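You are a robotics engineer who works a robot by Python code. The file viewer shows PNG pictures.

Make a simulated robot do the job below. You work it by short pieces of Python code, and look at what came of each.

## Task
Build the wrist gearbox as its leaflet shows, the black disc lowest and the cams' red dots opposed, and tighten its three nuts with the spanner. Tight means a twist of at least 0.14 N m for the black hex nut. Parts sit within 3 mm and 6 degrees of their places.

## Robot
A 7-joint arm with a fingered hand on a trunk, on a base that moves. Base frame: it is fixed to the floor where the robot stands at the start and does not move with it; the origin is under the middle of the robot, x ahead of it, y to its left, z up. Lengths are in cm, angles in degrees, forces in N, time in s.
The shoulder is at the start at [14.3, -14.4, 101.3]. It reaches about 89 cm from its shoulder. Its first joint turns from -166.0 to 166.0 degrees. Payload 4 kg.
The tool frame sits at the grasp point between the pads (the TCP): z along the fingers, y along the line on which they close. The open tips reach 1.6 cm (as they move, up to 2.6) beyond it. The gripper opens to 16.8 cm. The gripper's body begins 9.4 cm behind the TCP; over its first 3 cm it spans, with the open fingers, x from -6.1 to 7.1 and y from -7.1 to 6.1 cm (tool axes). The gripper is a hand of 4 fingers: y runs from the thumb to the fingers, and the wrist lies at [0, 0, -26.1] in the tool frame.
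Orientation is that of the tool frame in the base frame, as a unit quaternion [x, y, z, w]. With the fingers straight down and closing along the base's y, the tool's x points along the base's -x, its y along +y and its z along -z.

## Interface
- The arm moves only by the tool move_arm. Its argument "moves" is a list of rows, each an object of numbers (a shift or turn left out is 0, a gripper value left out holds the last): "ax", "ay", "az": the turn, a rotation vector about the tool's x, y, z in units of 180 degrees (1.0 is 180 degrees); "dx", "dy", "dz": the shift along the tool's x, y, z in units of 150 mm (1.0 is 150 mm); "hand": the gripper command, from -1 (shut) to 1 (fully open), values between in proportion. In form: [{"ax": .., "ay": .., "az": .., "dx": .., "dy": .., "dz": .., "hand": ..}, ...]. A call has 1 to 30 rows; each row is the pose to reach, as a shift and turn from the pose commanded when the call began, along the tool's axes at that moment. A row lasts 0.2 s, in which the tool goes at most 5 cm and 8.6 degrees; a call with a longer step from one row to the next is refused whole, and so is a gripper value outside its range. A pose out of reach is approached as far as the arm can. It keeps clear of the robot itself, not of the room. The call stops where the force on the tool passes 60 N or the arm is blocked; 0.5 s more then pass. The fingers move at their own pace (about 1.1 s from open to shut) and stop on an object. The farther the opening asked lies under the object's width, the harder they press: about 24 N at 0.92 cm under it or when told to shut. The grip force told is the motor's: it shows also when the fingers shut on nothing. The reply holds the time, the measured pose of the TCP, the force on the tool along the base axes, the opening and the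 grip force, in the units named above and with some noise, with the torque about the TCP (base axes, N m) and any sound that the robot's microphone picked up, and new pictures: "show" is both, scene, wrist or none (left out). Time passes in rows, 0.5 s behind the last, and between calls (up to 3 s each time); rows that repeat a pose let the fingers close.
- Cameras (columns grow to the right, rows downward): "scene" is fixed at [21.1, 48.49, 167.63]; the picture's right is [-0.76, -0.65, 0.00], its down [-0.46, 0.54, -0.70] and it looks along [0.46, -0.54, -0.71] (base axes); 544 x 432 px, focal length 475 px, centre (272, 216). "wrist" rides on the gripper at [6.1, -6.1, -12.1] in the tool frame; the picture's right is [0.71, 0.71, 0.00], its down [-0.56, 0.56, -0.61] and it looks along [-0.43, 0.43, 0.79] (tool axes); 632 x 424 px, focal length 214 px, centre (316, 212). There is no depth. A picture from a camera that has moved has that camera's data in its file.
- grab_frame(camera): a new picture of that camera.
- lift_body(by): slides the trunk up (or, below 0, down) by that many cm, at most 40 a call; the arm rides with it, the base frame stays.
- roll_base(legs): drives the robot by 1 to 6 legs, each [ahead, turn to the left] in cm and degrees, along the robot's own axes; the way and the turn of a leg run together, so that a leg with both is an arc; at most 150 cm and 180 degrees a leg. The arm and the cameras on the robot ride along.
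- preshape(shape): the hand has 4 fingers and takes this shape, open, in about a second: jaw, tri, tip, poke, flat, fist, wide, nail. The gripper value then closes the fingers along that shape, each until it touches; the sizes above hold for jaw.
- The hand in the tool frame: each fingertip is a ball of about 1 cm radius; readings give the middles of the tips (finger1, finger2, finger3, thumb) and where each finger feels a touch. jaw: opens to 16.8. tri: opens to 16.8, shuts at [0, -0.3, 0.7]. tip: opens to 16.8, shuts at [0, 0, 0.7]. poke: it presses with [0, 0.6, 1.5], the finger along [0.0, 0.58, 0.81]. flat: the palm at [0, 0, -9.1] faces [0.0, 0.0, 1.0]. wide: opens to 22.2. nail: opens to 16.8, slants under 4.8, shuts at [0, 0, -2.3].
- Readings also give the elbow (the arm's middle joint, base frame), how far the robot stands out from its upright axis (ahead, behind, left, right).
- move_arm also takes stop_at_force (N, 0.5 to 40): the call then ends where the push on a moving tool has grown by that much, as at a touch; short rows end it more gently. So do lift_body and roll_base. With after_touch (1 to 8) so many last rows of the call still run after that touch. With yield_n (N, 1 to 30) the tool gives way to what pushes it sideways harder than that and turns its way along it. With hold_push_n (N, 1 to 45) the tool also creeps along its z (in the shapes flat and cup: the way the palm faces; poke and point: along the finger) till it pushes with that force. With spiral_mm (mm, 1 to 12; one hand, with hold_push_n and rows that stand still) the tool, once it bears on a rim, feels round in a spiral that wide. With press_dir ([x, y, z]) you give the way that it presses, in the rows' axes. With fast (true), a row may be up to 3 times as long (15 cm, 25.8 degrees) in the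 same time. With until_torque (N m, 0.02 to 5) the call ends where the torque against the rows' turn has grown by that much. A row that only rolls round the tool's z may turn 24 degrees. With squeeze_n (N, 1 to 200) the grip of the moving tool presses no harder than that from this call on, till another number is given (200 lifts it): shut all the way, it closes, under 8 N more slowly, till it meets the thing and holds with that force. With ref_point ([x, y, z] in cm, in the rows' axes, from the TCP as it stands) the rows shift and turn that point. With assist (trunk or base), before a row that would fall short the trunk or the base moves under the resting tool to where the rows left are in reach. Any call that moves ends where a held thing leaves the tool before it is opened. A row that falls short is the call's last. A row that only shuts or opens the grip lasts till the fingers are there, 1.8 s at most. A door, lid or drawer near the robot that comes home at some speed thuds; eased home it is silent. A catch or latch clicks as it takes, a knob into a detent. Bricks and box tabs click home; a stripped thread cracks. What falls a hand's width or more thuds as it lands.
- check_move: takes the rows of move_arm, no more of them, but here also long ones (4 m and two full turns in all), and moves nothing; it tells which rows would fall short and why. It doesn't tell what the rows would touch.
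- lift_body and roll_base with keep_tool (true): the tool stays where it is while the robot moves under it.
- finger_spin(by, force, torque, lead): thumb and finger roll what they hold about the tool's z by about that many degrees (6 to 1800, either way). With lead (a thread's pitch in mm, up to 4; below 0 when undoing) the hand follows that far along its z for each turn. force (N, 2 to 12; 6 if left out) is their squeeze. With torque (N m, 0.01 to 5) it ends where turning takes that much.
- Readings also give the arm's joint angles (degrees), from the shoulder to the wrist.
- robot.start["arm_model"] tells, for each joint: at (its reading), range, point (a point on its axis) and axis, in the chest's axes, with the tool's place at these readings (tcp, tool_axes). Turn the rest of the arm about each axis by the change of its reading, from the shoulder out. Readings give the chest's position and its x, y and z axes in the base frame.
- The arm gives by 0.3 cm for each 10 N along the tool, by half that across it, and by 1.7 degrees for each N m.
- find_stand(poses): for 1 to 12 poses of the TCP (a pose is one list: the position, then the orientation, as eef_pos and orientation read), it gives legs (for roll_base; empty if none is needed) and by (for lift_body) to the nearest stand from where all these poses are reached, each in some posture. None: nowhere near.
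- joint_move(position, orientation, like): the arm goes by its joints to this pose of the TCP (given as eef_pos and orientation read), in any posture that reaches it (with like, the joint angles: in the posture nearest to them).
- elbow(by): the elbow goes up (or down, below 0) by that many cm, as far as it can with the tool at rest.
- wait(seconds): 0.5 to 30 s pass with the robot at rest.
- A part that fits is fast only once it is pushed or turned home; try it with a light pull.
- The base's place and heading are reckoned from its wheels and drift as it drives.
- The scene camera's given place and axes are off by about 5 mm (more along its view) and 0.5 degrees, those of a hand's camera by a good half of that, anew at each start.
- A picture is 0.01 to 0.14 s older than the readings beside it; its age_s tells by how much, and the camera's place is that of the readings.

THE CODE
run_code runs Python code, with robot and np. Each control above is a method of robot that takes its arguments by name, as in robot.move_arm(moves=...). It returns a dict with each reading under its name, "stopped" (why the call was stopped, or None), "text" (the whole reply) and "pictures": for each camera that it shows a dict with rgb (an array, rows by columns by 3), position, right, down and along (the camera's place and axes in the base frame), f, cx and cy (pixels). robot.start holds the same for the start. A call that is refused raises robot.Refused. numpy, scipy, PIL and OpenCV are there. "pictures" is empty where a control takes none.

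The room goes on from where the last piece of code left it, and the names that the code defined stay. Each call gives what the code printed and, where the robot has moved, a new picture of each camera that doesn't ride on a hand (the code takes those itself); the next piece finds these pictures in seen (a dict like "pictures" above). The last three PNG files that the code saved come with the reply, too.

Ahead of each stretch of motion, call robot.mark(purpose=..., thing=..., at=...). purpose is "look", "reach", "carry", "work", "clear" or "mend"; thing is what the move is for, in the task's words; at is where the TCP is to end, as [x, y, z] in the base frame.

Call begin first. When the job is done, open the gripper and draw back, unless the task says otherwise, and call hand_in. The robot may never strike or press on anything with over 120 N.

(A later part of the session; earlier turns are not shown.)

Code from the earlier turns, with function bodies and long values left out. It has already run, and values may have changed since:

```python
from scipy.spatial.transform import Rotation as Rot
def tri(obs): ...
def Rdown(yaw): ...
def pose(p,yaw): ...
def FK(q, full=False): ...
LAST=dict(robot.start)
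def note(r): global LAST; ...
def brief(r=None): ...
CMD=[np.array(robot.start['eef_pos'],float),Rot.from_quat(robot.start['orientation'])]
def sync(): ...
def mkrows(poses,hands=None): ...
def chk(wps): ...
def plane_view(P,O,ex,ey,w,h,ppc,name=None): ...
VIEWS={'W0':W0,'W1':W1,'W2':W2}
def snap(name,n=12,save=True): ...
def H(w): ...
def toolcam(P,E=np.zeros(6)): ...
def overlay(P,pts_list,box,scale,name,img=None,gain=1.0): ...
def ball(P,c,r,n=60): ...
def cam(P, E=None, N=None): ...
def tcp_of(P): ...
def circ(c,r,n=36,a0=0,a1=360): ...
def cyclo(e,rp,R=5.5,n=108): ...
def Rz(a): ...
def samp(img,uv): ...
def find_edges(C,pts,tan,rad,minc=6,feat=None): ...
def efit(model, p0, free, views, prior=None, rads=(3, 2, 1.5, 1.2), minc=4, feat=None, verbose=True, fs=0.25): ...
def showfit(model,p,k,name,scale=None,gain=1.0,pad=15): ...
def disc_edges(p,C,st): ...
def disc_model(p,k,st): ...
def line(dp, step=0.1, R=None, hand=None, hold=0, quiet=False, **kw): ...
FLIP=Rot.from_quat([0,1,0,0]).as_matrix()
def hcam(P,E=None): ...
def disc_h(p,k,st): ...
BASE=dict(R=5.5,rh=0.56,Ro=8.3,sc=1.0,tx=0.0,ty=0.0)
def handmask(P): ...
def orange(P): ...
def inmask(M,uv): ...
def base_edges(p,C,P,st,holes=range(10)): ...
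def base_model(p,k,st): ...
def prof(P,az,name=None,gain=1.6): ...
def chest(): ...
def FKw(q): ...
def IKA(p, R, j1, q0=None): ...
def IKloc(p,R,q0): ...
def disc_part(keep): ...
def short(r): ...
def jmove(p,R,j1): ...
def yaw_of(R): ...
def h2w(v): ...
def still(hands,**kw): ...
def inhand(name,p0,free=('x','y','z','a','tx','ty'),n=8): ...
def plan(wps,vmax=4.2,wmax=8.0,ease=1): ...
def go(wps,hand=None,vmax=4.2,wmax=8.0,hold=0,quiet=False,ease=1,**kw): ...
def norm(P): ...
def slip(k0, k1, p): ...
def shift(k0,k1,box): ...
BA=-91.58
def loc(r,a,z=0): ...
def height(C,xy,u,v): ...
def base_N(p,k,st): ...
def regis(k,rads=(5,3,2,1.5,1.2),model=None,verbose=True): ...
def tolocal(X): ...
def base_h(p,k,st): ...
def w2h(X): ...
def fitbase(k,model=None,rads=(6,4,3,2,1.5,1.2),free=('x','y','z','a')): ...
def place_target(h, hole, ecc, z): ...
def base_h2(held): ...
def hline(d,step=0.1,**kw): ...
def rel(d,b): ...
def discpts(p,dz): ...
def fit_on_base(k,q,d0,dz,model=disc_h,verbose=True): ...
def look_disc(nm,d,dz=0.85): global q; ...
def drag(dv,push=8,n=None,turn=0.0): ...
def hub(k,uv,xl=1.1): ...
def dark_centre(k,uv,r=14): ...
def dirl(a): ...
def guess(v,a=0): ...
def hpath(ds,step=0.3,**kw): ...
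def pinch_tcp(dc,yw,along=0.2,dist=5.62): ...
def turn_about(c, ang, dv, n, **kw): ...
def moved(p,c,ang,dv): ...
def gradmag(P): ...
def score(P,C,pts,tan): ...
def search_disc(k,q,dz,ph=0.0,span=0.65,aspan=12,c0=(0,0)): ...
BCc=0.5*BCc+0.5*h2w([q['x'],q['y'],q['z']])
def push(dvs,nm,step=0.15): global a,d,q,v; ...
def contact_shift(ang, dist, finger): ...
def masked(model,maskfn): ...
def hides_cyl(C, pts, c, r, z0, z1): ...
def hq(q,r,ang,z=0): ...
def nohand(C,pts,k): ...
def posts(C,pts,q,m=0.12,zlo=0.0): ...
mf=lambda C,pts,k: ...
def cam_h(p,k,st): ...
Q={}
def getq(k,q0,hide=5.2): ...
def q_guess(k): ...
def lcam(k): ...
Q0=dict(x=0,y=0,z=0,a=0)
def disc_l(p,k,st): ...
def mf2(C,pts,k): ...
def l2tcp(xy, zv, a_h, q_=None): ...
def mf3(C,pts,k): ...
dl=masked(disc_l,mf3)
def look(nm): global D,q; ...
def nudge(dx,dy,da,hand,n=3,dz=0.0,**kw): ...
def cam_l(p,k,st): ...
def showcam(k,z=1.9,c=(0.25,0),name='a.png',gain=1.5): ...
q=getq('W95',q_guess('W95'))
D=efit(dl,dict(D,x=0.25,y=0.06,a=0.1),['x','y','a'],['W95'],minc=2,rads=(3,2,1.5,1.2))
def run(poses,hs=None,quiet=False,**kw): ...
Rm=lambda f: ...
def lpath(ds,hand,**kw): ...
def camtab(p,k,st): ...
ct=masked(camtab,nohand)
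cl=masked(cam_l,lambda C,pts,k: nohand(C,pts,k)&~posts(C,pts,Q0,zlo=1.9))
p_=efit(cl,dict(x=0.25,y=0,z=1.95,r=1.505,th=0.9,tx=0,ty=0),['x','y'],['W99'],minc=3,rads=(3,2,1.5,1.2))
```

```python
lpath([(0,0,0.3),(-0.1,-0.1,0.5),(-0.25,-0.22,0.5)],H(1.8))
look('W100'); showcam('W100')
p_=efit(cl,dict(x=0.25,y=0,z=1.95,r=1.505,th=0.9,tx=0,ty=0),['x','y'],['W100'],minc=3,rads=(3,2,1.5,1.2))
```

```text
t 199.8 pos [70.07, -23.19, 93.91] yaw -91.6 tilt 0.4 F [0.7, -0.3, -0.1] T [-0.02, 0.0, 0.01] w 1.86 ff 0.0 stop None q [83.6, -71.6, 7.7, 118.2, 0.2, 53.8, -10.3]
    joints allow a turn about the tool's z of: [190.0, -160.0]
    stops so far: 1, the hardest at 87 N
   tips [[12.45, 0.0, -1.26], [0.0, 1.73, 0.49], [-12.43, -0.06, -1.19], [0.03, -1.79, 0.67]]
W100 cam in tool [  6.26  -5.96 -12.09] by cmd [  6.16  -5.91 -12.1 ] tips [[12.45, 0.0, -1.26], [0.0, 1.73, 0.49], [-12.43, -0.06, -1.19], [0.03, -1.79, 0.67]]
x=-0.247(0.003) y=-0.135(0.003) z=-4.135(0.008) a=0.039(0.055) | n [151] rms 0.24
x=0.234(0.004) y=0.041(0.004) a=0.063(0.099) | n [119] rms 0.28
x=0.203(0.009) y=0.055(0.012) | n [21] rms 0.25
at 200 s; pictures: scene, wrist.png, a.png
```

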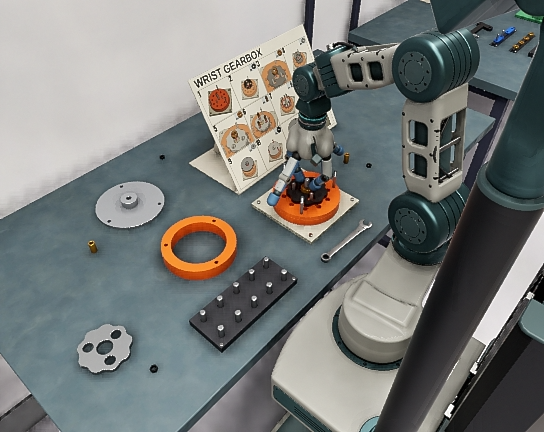

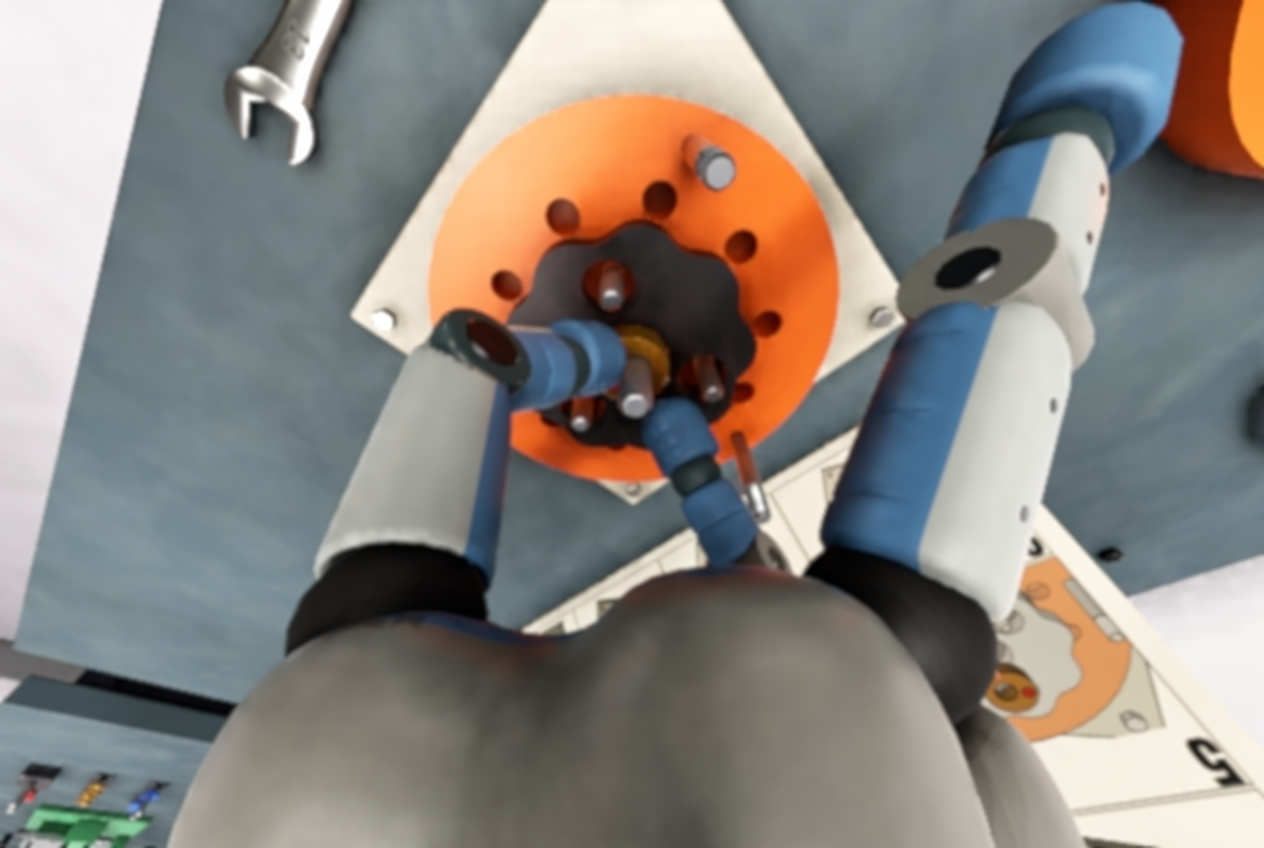

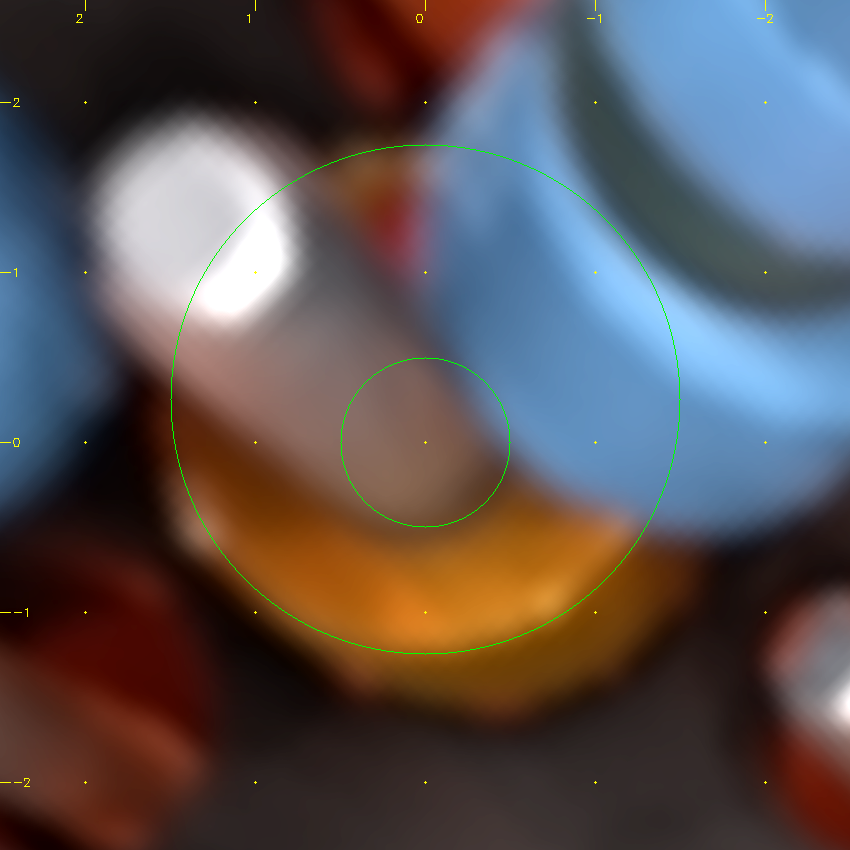

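```python
lpath([(0,-0.06,-0.35)],H(1.8),quiet=True)
r=still([H(1.8)]*8,hold_push_n=12); print(r['fingertips']); sync()
look('W101'); showcam('W101')
```

```text
t 202.3 pos [69.97, -23.27, 93.28] yaw -91.6 tilt 0.2 F [-0.7, -0.3, 11.8] T [0.01, 0.23, 0.0] w 1.89 ff 0.0 stop None q [83.5, -71.5, 8.3, 118.7, 0.2, 52.9, -10.4]
    mean force: [-1.9, 0.18, 10.51]
    touch: [-, -, -, [0.07, -1.66, 1.54]]
    joints allow a turn about the tool's z of: [190.0, -160.0]
    stops so far: 1, the hardest at 87 N
[[12.45, 0.0, -1.26], [0.0, 1.73, 0.49], [-12.43, -0.06, -1.19], [0.02, -1.82, 0.64]]
W101 cam in tool [  6.27  -6.05 -12.19] by cmd [  6.27  -6.05 -12.19] tips [[12.45, 0.0, -1.26], [0.0, 1.73, 0.49], [-12.43, -0.06, -1.19], [0.02, -1.82, 0.64]]
x=-0.250(0.003) y=0.004(0.003) z=-3.599(0.008) a=0.065(0.054) | n [145] rms 0.24
x=0.238(0.004) y=0.037(0.004) a=-0.144(0.098) | n [114] rms 0.27
at 202 s; pictures: scene, wrist.png, a.png
```

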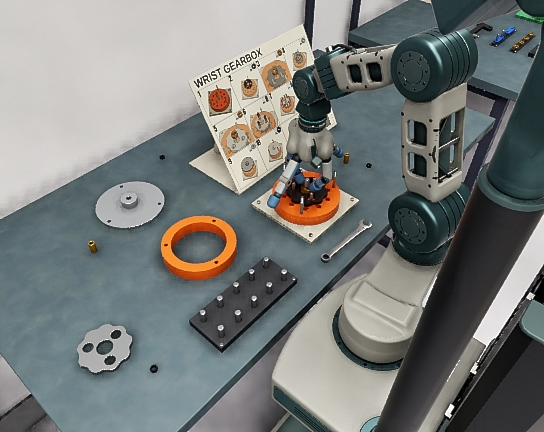

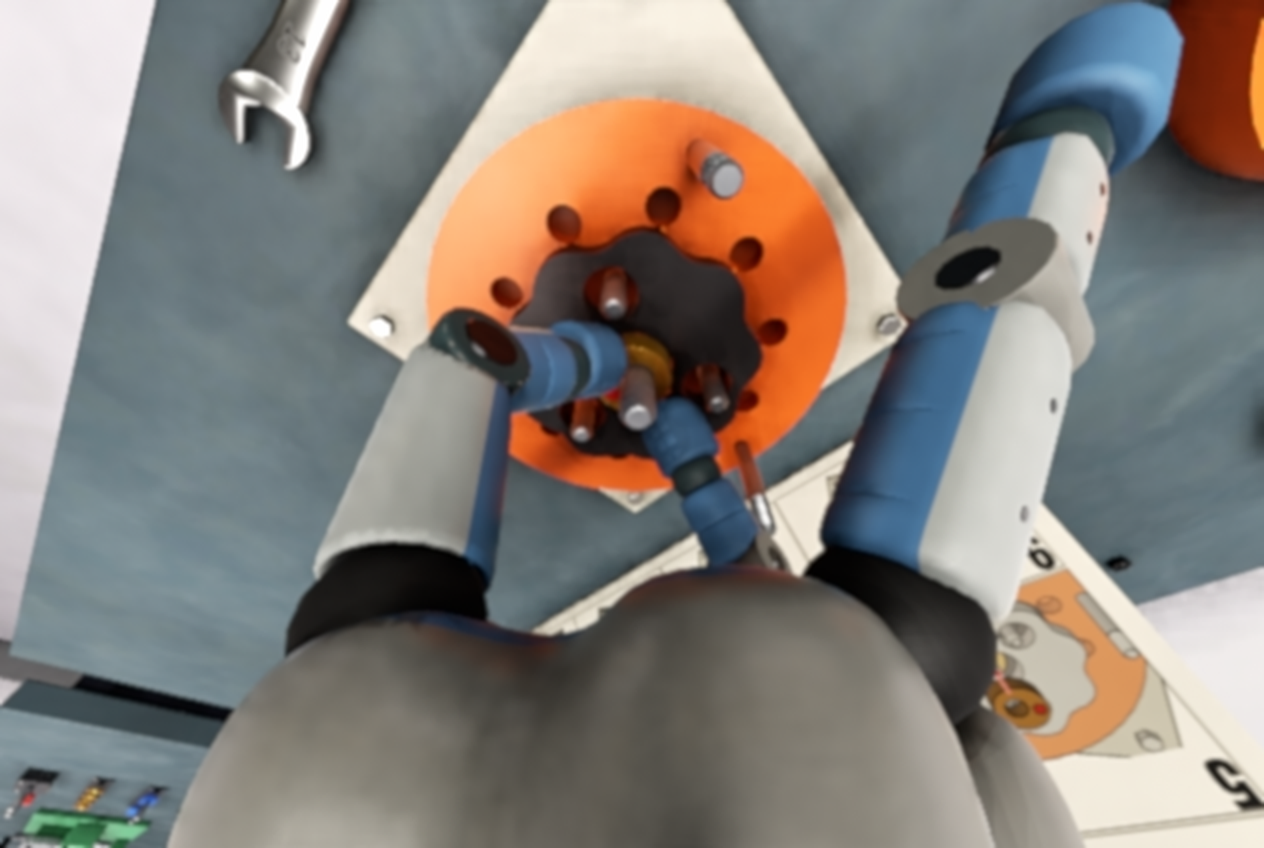

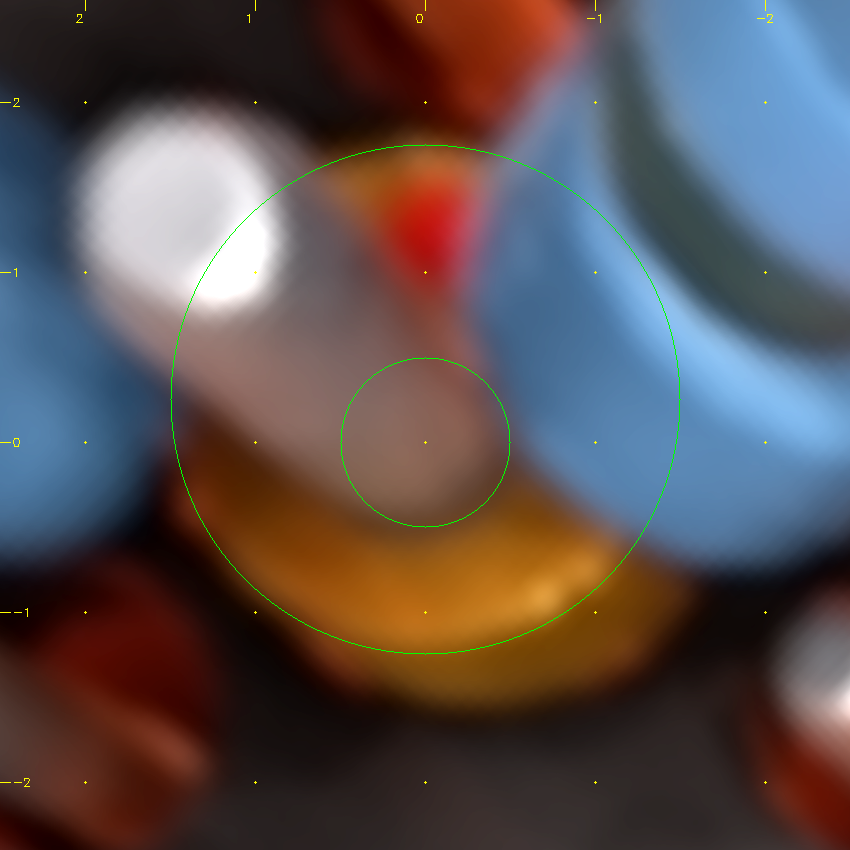

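```python
M=Rz(yaw_of(CMD[1])+q['a']); p0,R0=CMD[0].copy(),CMD[1]
poses=[(p0+M@np.array(x),R0) for x in [(0,0.02,0.6),(0,0.04,0.6),(0,0.04,0.6),(0,0.04,0.2),(0,0.04,-0.15)]]
run(poses,[H(1.9),H(3.4),H(3.4),H(3.4),H(3.4)],squeeze_n=4)
r=still([H(1.9)]); print(r['fingertips'])
look('W102'); showcam('W102')
```

```text
t 203.8 pos [70.12, -23.19, 92.81] yaw -91.6 tilt 0.3 F [-0.9, -0.2, -0.3] T [-0.02, -0.01, 0.01] w 3.45 ff 0.1 stop None q [83.5, -71.3, 8.8, 119.3, 0.1, 51.6, -10.5]
    joints allow a turn about the tool's z of: [190.0, -160.0]
    stops so far: 1, the hardest at 87 N
   tips [[12.45, 0.0, -1.26], [0.04, 2.59, 0.55], [-12.43, -0.06, -1.19], [0.01, -2.69, 0.68]]
t 204.9 pos [69.81, -23.28, 92.91] yaw -91.6 tilt 0.3 F [-2.0, 0.4, 0.0] T [0.02, 0.02, 0.01] w 2.63 ff 4.5 stop None q [83.5, -71.3, 8.8, 119.4, 0.1, 51.6, -10.5]
    mean force: [-1.16, 0.08, 0.39]
    touch: [-, [-0.04, 1.36, 0.92], -, [0.04, -1.63, 0.87]]
    joints allow a turn about the tool's z of: [190.0, -160.0]
    stops so far: 1, the hardest at 87 N
[[11.63, 0.02, -0.72], [-0.05, 2.11, 0.66], [-11.76, -0.02, -0.68], [0.03, -2.29, 0.71]]
W102 cam in tool [  6.2   -5.94 -11.92] by cmd [  6.17  -6.15 -11.7 ] tips [[11.63, 0.02, -0.72], [-0.05, 2.11, 0.66], [-11.76, -0.02, -0.68], [0.03, -2.29, 0.71]]
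x=-0.322(0.003) y=0.005(0.003) z=-3.010(0.007) a=0.092(0.051) | n [149] rms 0.24
x=0.231(0.004) y=0.037(0.004) a=0.001(0.092) | n [121] rms 0.25
at 205 s; pictures: scene, wrist.png, a.png
```

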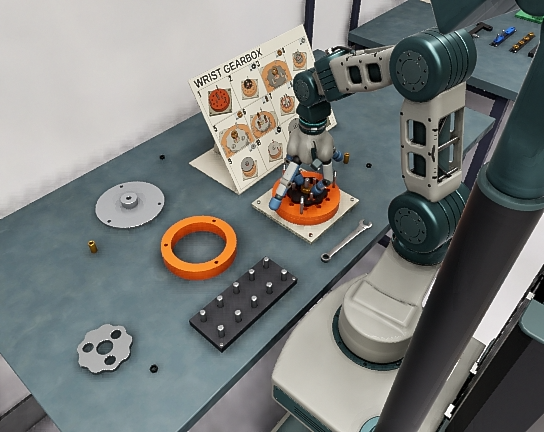

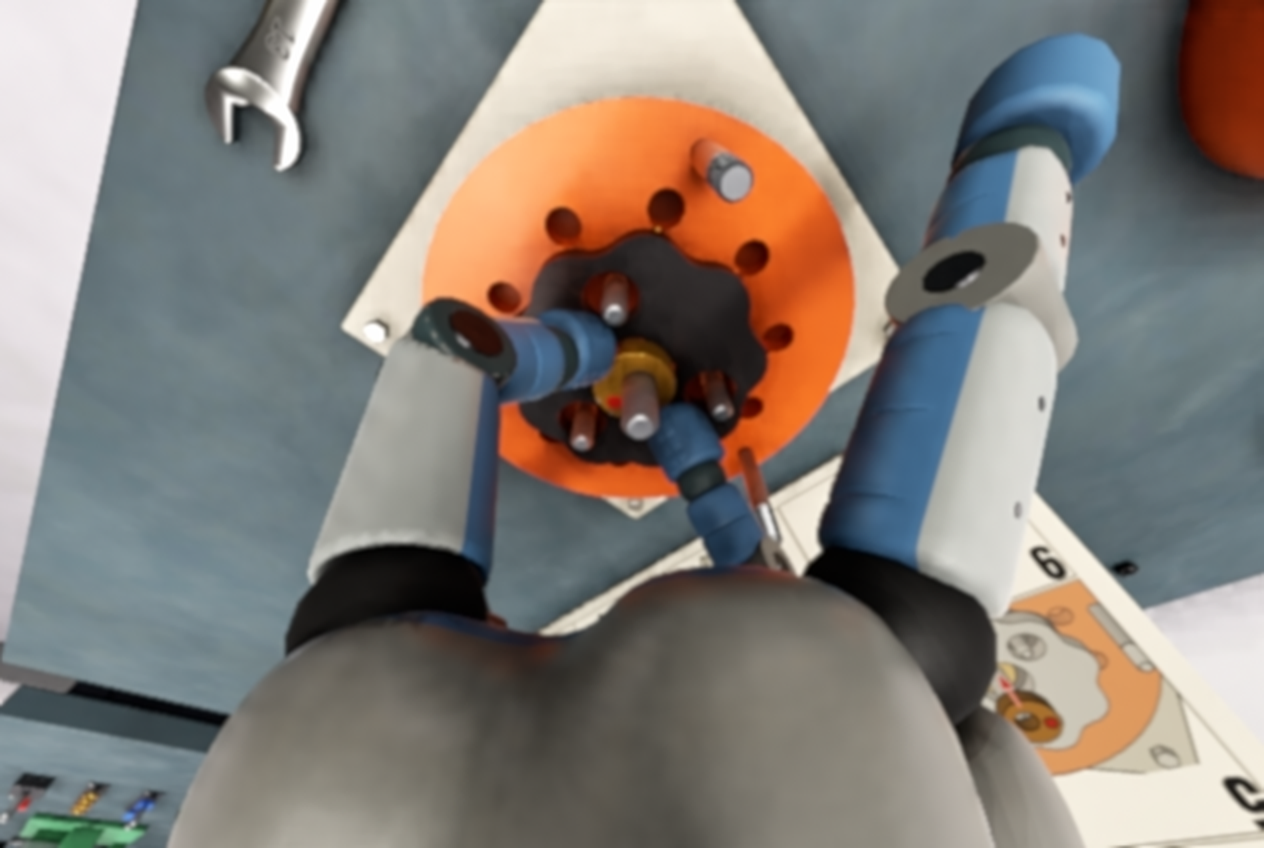

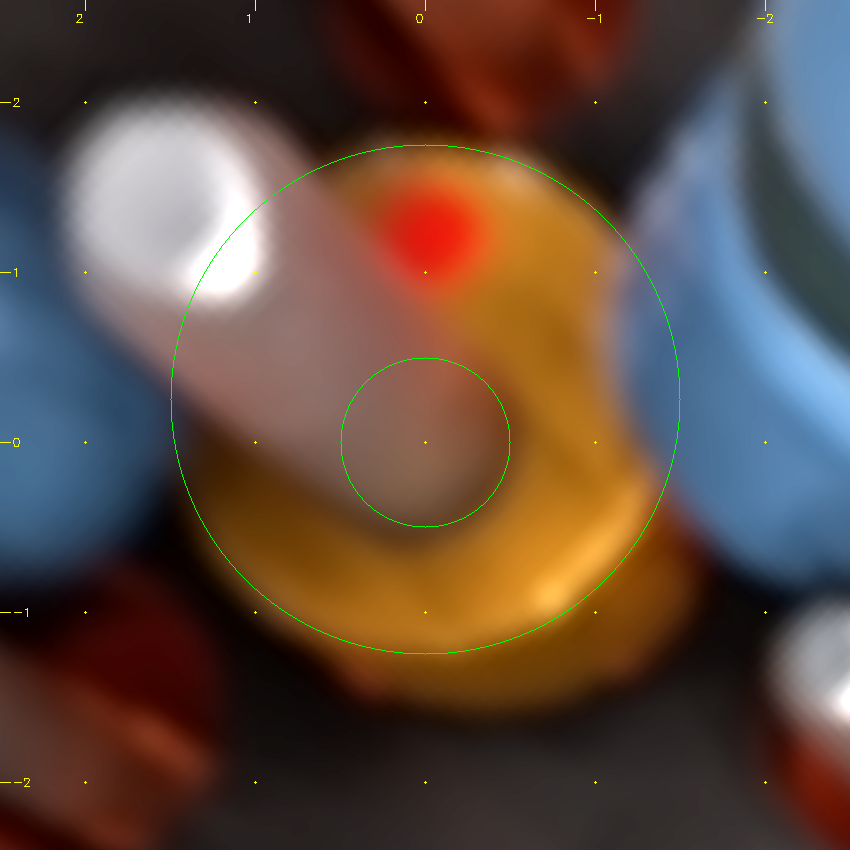

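```python
lpath([(0,0,0,0),(0,0,0,1.5),(0,0.02,0,3),(0,0.03,0,4.5),(0,0.04,0,6),(0,0.04,0,6)],H(1.9),hold_push_n=3)
look('W103'); showcam('W103')
```

```text
t 206.6 pos [70.05, -23.28, 92.7] yaw -85.4 tilt 0.1 F [-1.9, -0.3, 2.0] T [0.0, 0.07, -0.03] w 2.63 ff 4.4 stop None q [83.5, -71.3, 9.2, 119.2, 0.1, 51.6, -16.6]
    touch: [-, [0.05, 1.45, 1.01], -, [0.03, -1.78, 1.2]]
    joints allow a turn about the tool's z of: [190.0, -150.0]
    stops so far: 1, the hardest at 87 N
   tips [[10.84, -0.05, 0.02], [-0.03, 1.76, 0.5], [-10.64, -0.01, 0.0], [-0.07, -2.05, 0.59]]
W103 cam in tool [  6.21  -6.07 -11.99] by cmd [  6.21  -6.07 -11.99] tips [[10.84, -0.05, 0.02], [-0.03, 1.76, 0.5], [-10.64, -0.01, 0.0], [-0.07, -2.05, 0.59]]
x=-0.300(0.003) y=0.015(0.003) z=-2.867(0.007) a=-6.092(0.055) | n [147] rms 0.25
x=0.235(0.004) y=0.032(0.004) a=0.064(0.093) | n [116] rms 0.27
at 207 s; pictures: scene, wrist.png, a.png
```

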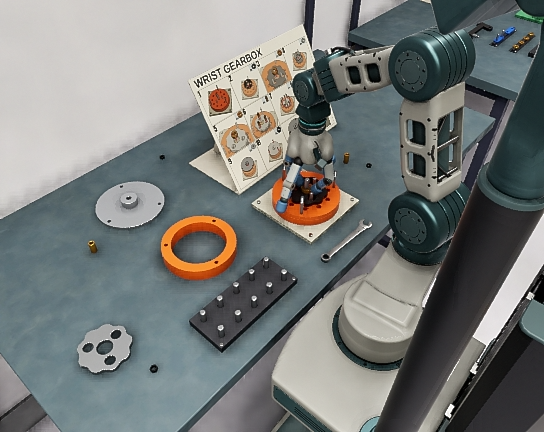

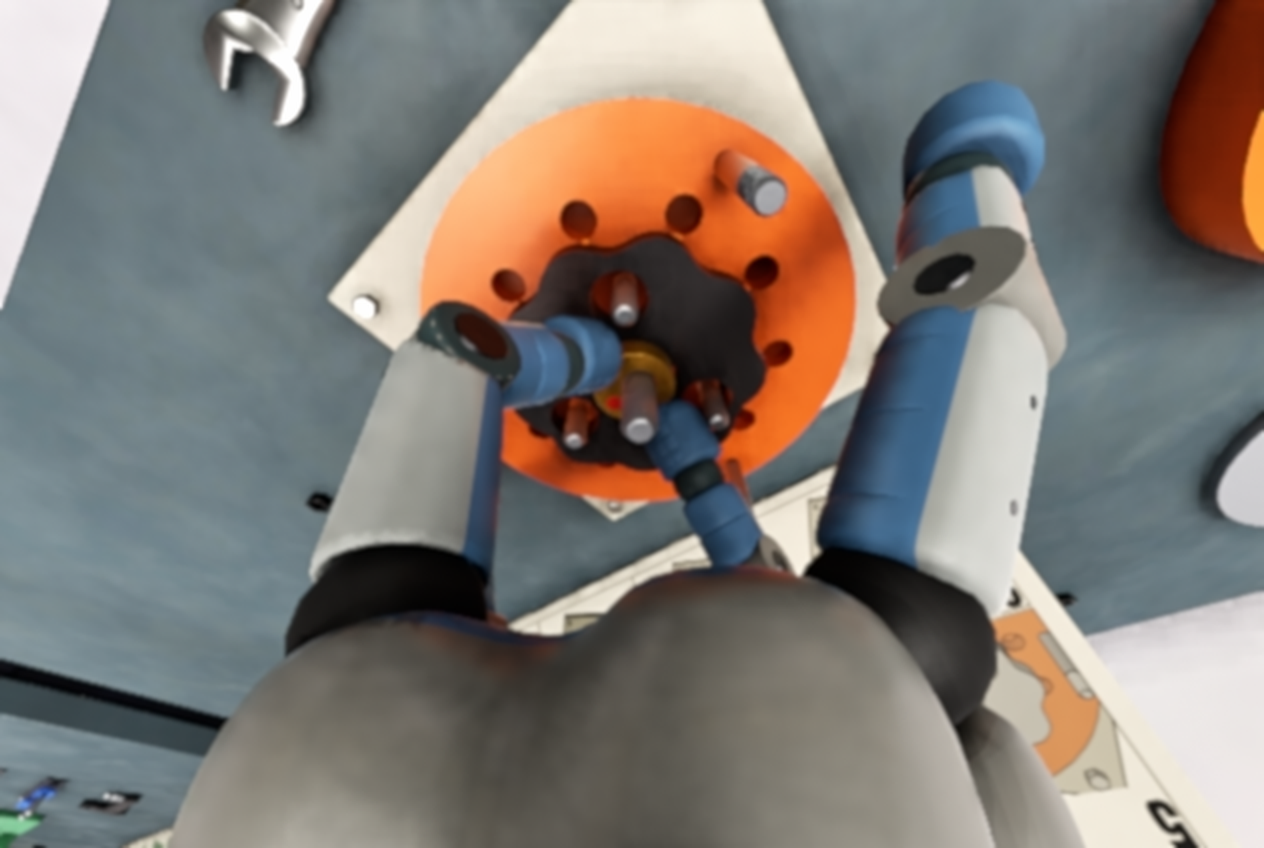

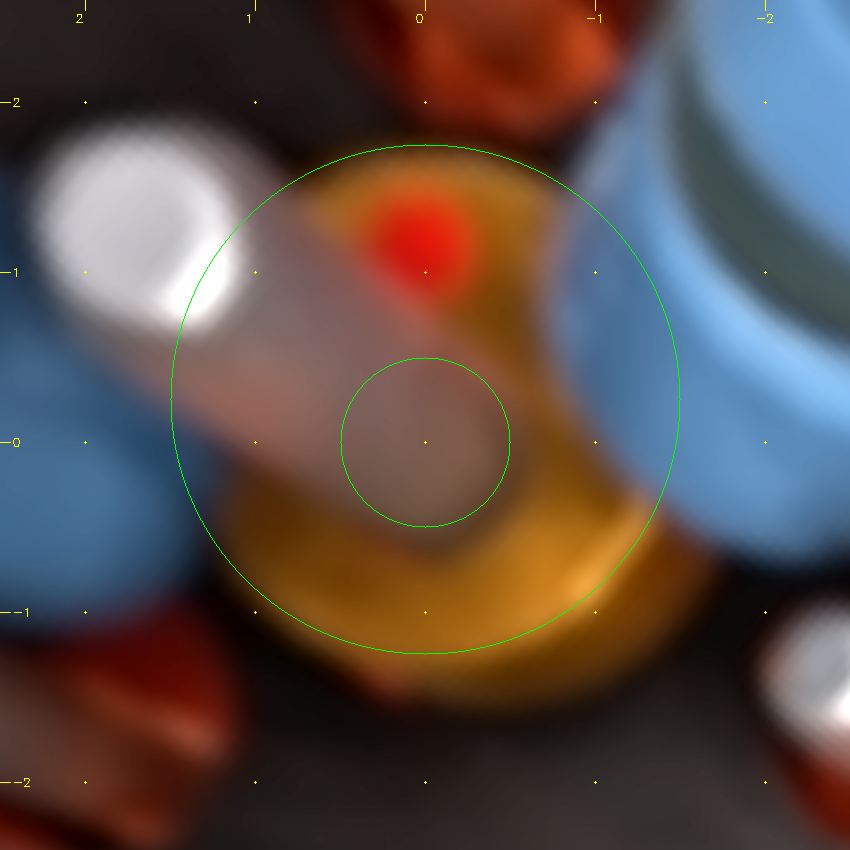

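```python
lpath([(0,0,0.15),(0,0,0.3),(0,0,0.3)],H(3.6))
look('W104'); showcam('W104',z=1.0)
```

```text
t 207.7 pos [70.11, -22.99, 92.88] yaw -85.5 tilt 0.2 F [-0.1, 0.2, -0.2] T [0.01, -0.02, 0.03] w 3.58 ff 0.1 stop None q [83.4, -71.4, 9.0, 119.1, 0.1, 51.7, -16.4]
    joints allow a turn about the tool's z of: [190.0, -150.0]
    stops so far: 1, the hardest at 87 N
   tips [[11.87, -0.03, -0.81], [-0.03, 2.59, 0.56], [-11.89, -0.06, -0.93], [0.08, -2.66, 0.56]]
W104 cam in tool [  6.17  -6.05 -11.95] by cmd [  6.49  -5.97 -11.82] tips [[11.87, -0.03, -0.81], [-0.03, 2.59, 0.56], [-11.89, -0.06, -0.93], [0.08, -2.66, 0.56]]
x=-0.228(0.003) y=-0.115(0.003) z=-2.977(0.007) a=-6.058(0.054) | n [149] rms 0.25
x=0.234(0.004) y=0.031(0.004) a=0.179(0.092) | n [125] rms 0.26
at 208 s; pictures: scene, wrist.png, a.png
```

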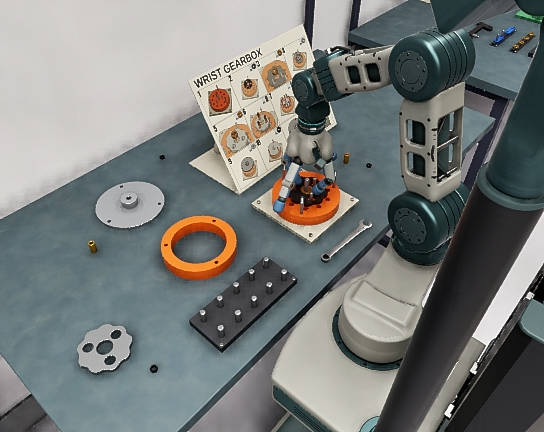

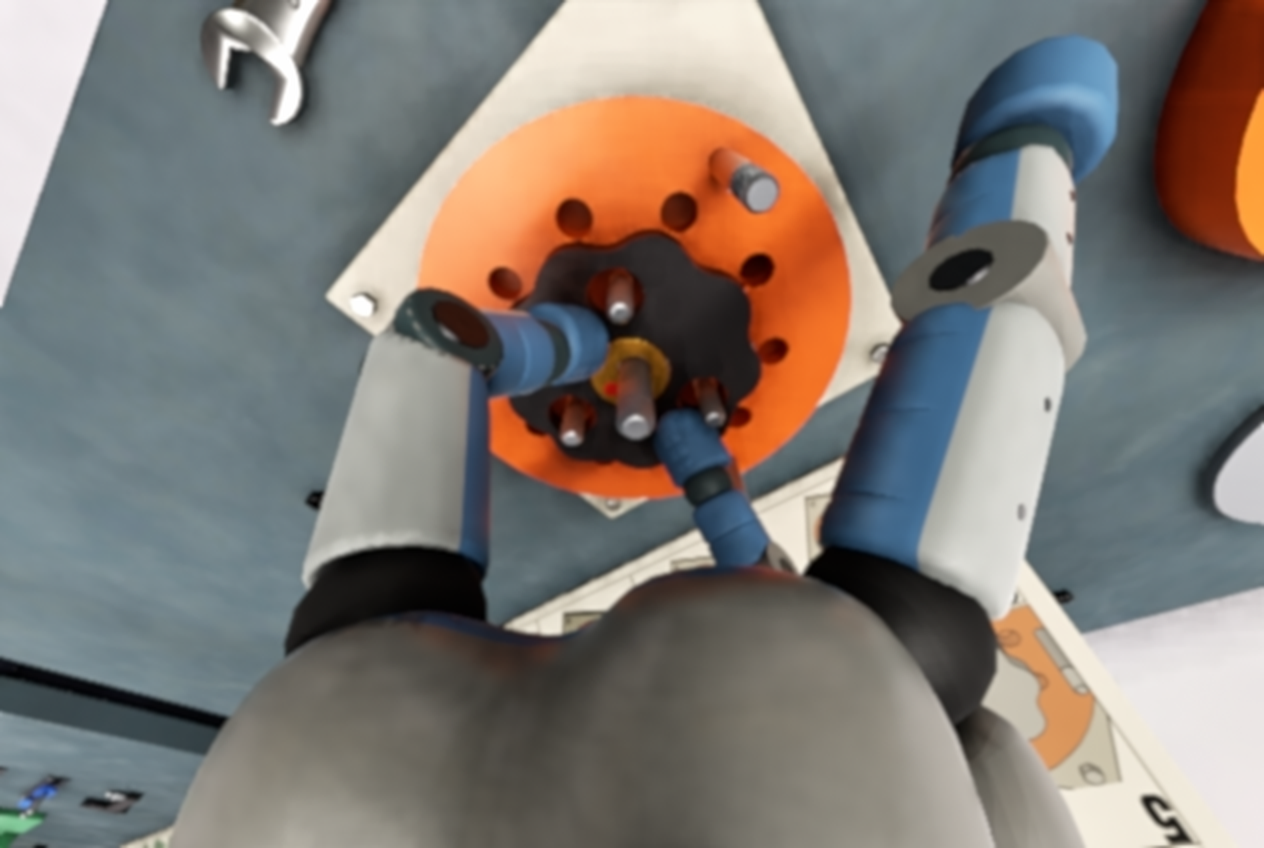

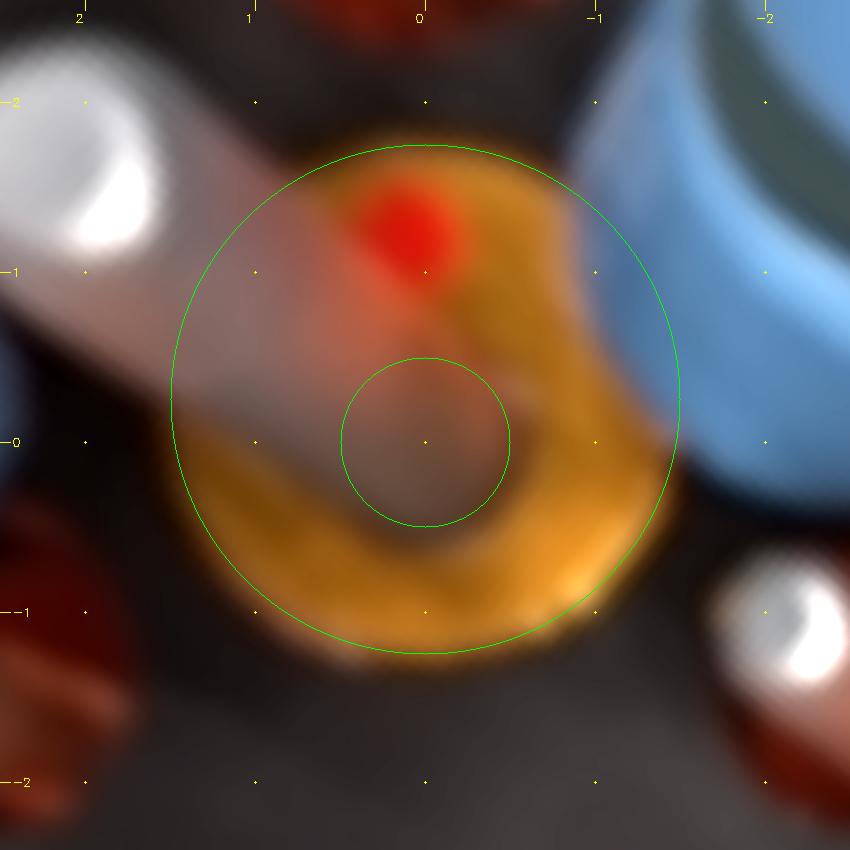

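```python
def camflush(p,k,st):
    C=lcam(k); c=np.array([p['x'],p['y'],p['z']])
    o=circ((0,0,0),p['r'],48); dt=circ(Rz(p['a'])@np.array([p['rd'],0,0]),p['rr'],24)
    return C,np.vstack([o[0],dt[0]])+c,np.vstack([o[1],dt[1]]),np.ones(72,bool),True
cfl=masked(camflush,lambda C,pts,k: nohand(C,pts,k)&~posts(C,pts,Q0,m=0.08,zlo=1.0))
for z in (0.92,0.97,1.02):
    p_=efit(cfl,dict(x=0.235,y=0.03,z=z,r=1.52,a=4,rd=0.955,rr=0.29),['x','y','r','a','rd'],['W104'],minc=3,rads=(2,1.5,1.2))
showfit(cfl,p_,'W104','a.png',gain=1.6)
```

```text
x=0.248(0.007) y=0.056(0.008) r=1.533(0.005) a=6.079(0.768) rd=0.981(0.014) | n [47] rms 0.20
x=0.229(0.007) y=0.033(0.008) r=1.527(0.005) a=6.125(0.770) rd=0.977(0.014) | n [47] rms 0.20
x=0.209(0.007) y=0.010(0.008) r=1.522(0.005) a=6.212(0.770) rd=0.970(0.014) | n [46] rms 0.19
at 208 s; pictures: a.png
```

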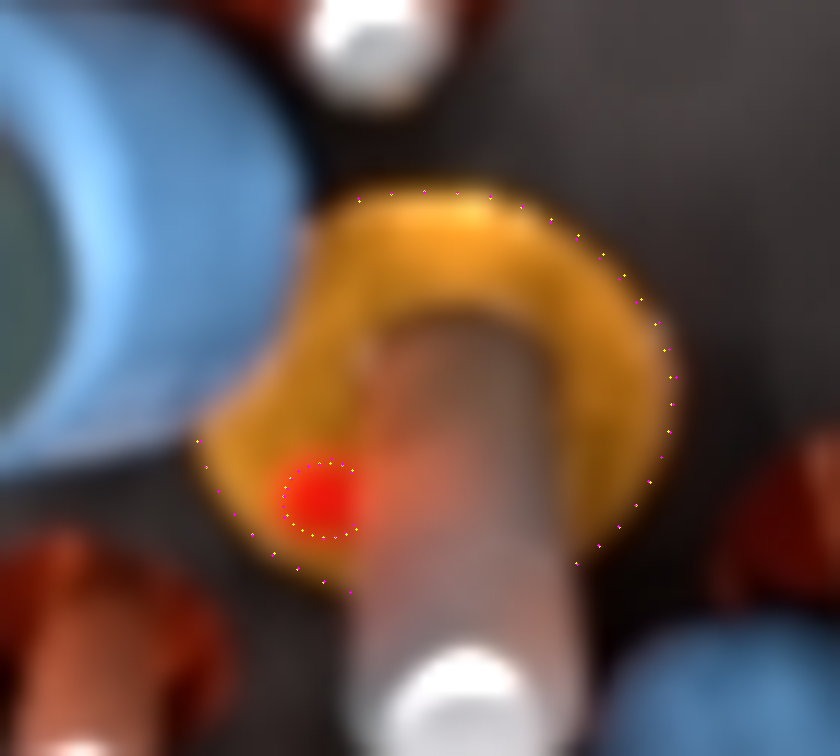

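```python
def Mq(q_): return Rot.from_rotvec(np.radians([q_.get('tx',0),q_.get('ty',0),0])).as_matrix()@Rz(q_['a'])
def lcam(k):
    C=hcam(VIEWS[k]); q_=Q[k]; M=Mq(q_).T
    return dict(C,position=M@(C['position']-np.array([q_['x'],q_['y'],q_['z']])),right=M@C['right'],down=M@C['down'],along=M@C['along'])
def Hmat(R): return R.as_matrix()@FLIP.T      # hand axes (z up) in the base frame
def q_guess(k):
    p,R=VIEWS[k]['cmd']; Hm=Hmat(R); b=Hm.T@(BCc-p); M=Hm.T@Rz(BA)
    n=M[:,2]; ax=np.cross([0,0,1.],n); s=np.linalg.norm(ax); rv=ax/max(s,1e-9)*np.arcsin(min(s,1))
    Z=Rot.from_rotvec(rv).as_matrix().T@M; rv=np.degrees(rv)
    if np.linalg.norm(rv)<1.0: rv=rv*0
    return dict(BASE,x=b[0],y=b[1],z=b[2],a=np.degrees(np.arctan2(Z[1,0],Z[0,0])),tx=rv[0],ty=rv[1])
print(FLIP, q_guess('W104'))
def l2w(X,q_=None):
    q_=q_ or q; return CMD[0]+Hmat(CMD[1])@(np.array([q_['x'],q_['y'],q_['z']])+Mq(q_)@np.asarray(X,float))
yw=yaw_of(CMD[1])+q['a']
R1=Rot.from_matrix(Rz(yw)@Rot.from_euler('x',4,degrees=True).as_matrix()@FLIP)
tipc=np.array([0,-1.82,-0.66])   # thumb centre, hand axes
T=l2w([1.15,-0.9,0.97+1.19+0.3])-Hmat(R1)@tipc; print(T,CMD[0])
robot.mark(purpose='work',thing='first cam',at=list(map(float,T-[0,0,0.3])))
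p0=CMD[0].copy(); R0=CMD[1]; Rm=lambda f: R0*Rot.from_rotvec((R0.inv()*R1).as_rotvec()*f)
up=np.array([0,0,0.15])
run([(p0+[0,0,0.3],Rm(0.5)),(p0+(T-p0)*[0.3,0.3,1],R1),(p0+(T-p0)*[0.7,0.7,1],R1),(T,R1),(T,R1)],[H(2.6),H(1.8),H(1.8),H(1.8),H(1.8)],squeeze_n=8,stop_at_force=5)
def look(nm,free=('x','y','a')):
    global q,D
    snap(nm,n=16); q=getq(nm,q_guess(nm)); D=efit(dl,D,list(free),[nm],minc=2,rads=(3,2,1.5,1.2))
def mf3(C,pts,k): return nohand(C,pts,k)&~posts(C,pts,Q0)
dl=masked(disc_l,mf3)
look('W105'); showcam('W105',z=0.97)
```

```text
[[-1.  0.  0.]
 [ 0.  1.  0.]
 [ 0.  0. -1.]] {'R': 5.5, 'rh': 0.565, 'Ro': 8.26, 'sc': 1.0, 'tx': np.float64(-0.0), 'ty': np.float64(0.0), 'x': np.float64(-0.5147447791287861), 'y': np.float64(-0.06601000217023771), 'z': np.float64(-3.177360932239031), 'a': np.float64(-6.200084441604837)}
[ 70.76 -24.23  93.27] [ 70.05 -23.28  93.  ]
t 209.2 pos [70.73, -24.16, 93.23] yaw -91.5 tilt 4.2 F [-0.7, 0.2, 0.2] T [0.0, -0.02, 0.03] w 2.02 ff 6.6 stop None q [84.8, -70.6, 7.5, 120.4, -1.0, 47.8, -11.7]
    joints allow a turn about the tool's z of: [190.0, -160.0]
    stops so far: 1, the hardest at 87 N
   tips [[12.01, -0.04, -0.95], [0.0, 1.43, 0.46], [-11.96, -0.02, -0.93], [0.04, -1.69, 0.6]]
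W105 cam in tool [  6.05  -6.03 -11.87] by cmd [  6.19  -6.1  -11.79] tips [[12.01, -0.04, -0.95], [0.0, 1.43, 0.46], [-11.96, -0.02, -0.93], [0.04, -1.69, 0.6]]
x=-1.303(0.003) y=-1.018(0.003) z=-3.249(0.006) a=0.023(0.053) | n [156] rms 0.23
x=0.239(0.003) y=0.033(0.003) a=0.055(0.085) | n [137] rms 0.25
at 209 s; pictures: scene, wrist.png, a.png
```

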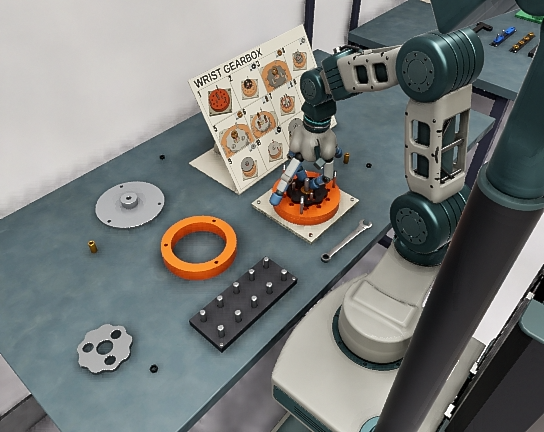

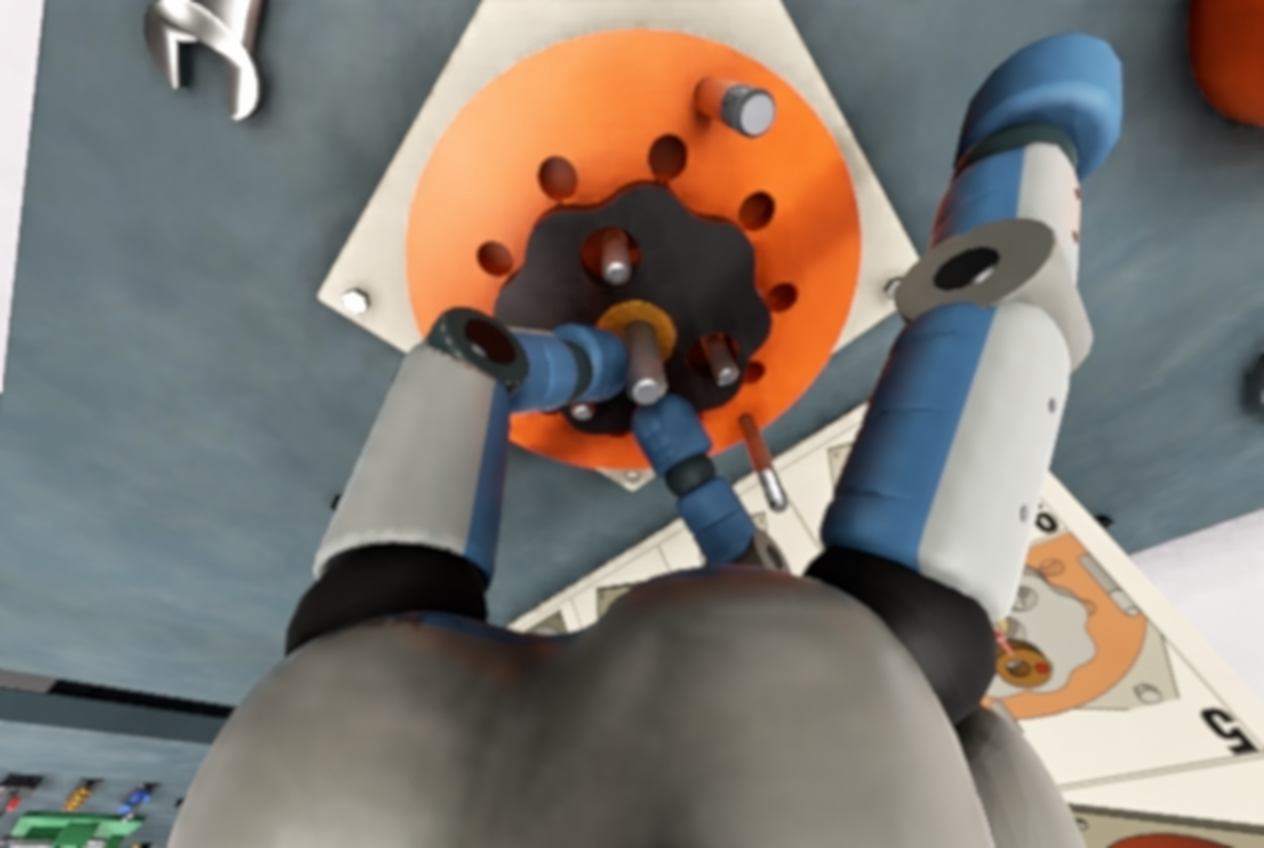

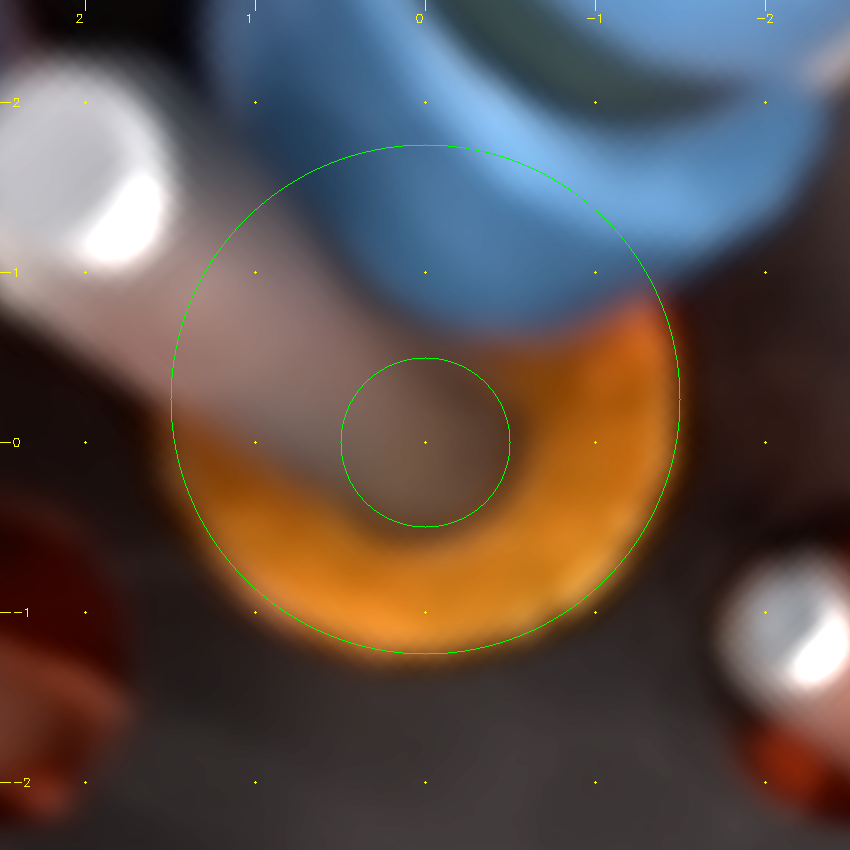

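```python
def lpath(ds,hand,**kw):
    M=Hmat(CMD[1])@Mq(q); p0,R0=CMD[0].copy(),CMD[1]
    poses=[(p0+M@np.array([x[0],x[1],x[2] if len(x)>2 else 0.]),Rot.from_euler('z',x[3] if len(x)>3 else 0,degrees=True)*R0) for x in ds]
    r=run(poses,hand if isinstance(hand,list) else [hand]*len(poses),**kw)
    if 'hold_push_n' in kw: sync()
    return r
def tipl(i):
    t=FLIP@np.array(LAST['fingertips'][i]); return Mq(q).T@(t-np.array([q['x'],q['y'],q['z']]))
lpath([(-0.03,0.1,-0.05),(-0.07,0.2,-0.25),(-0.07,0.2,-0.35)],H(2.2),squeeze_n=2)
r=still([H(2.2)]*4,hold_push_n=3); sync()
look('W106'); print(tipl(3),tipl(1))
```

```text
t 210.1 pos [70.9, -24.18, 92.95] yaw -91.5 tilt 4.2 F [-0.9, -0.8, 3.3] T [0.02, 0.1, 0.02] w 2.13 ff 0.0 stop None q [84.4, -70.5, 8.1, 120.2, -0.9, 47.5, -11.4]
    touch: [-, -, -, [0.26, -2.06, 1.69]]
    joints allow a turn about the tool's z of: [190.0, -160.0]
    stops so far: 1, the hardest at 87 N
   tips [[12.48, -0.05, -1.24], [0.06, 2.06, 0.72], [-12.41, -0.05, -1.3], [-0.05, -1.96, 0.71]]
t 211.1 pos [70.92, -24.17, 92.95] yaw -91.5 tilt 4.2 F [-2.5, -0.6, 3.2] T [0.0, 0.09, 0.01] w 2.13 ff 0.1 stop None q [84.3, -70.5, 8.1, 120.2, -0.8, 47.6, -11.5]
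    mean force: [-1.16, -1.12, 3.13]
    touch: [-, -, -, [0.17, -1.98, 1.64]]
    joints allow a turn about the tool's z of: [190.0, -160.0]
    stops so far: 1, the hardest at 87 N
W106 cam in tool [  6.26  -6.   -12.05] by cmd [  6.26  -6.   -12.05] tips [[12.48, -0.05, -1.24], [0.06, 2.06, 0.72], [-12.41, -0.05, -1.3], [-0.05, -1.96, 0.71]]
x=-1.167(0.003) y=-1.255(0.003) z=-3.011(0.006) a=0.039(0.055) | n [151] rms 0.25
x=0.231(0.003) y=0.031(0.003) a=-0.031(0.084) | n [128] rms 0.23
[ 1.2  -0.87  2.25] [1.09 3.14 2.53]
at 211 s; pictures: scene, wrist.png
```

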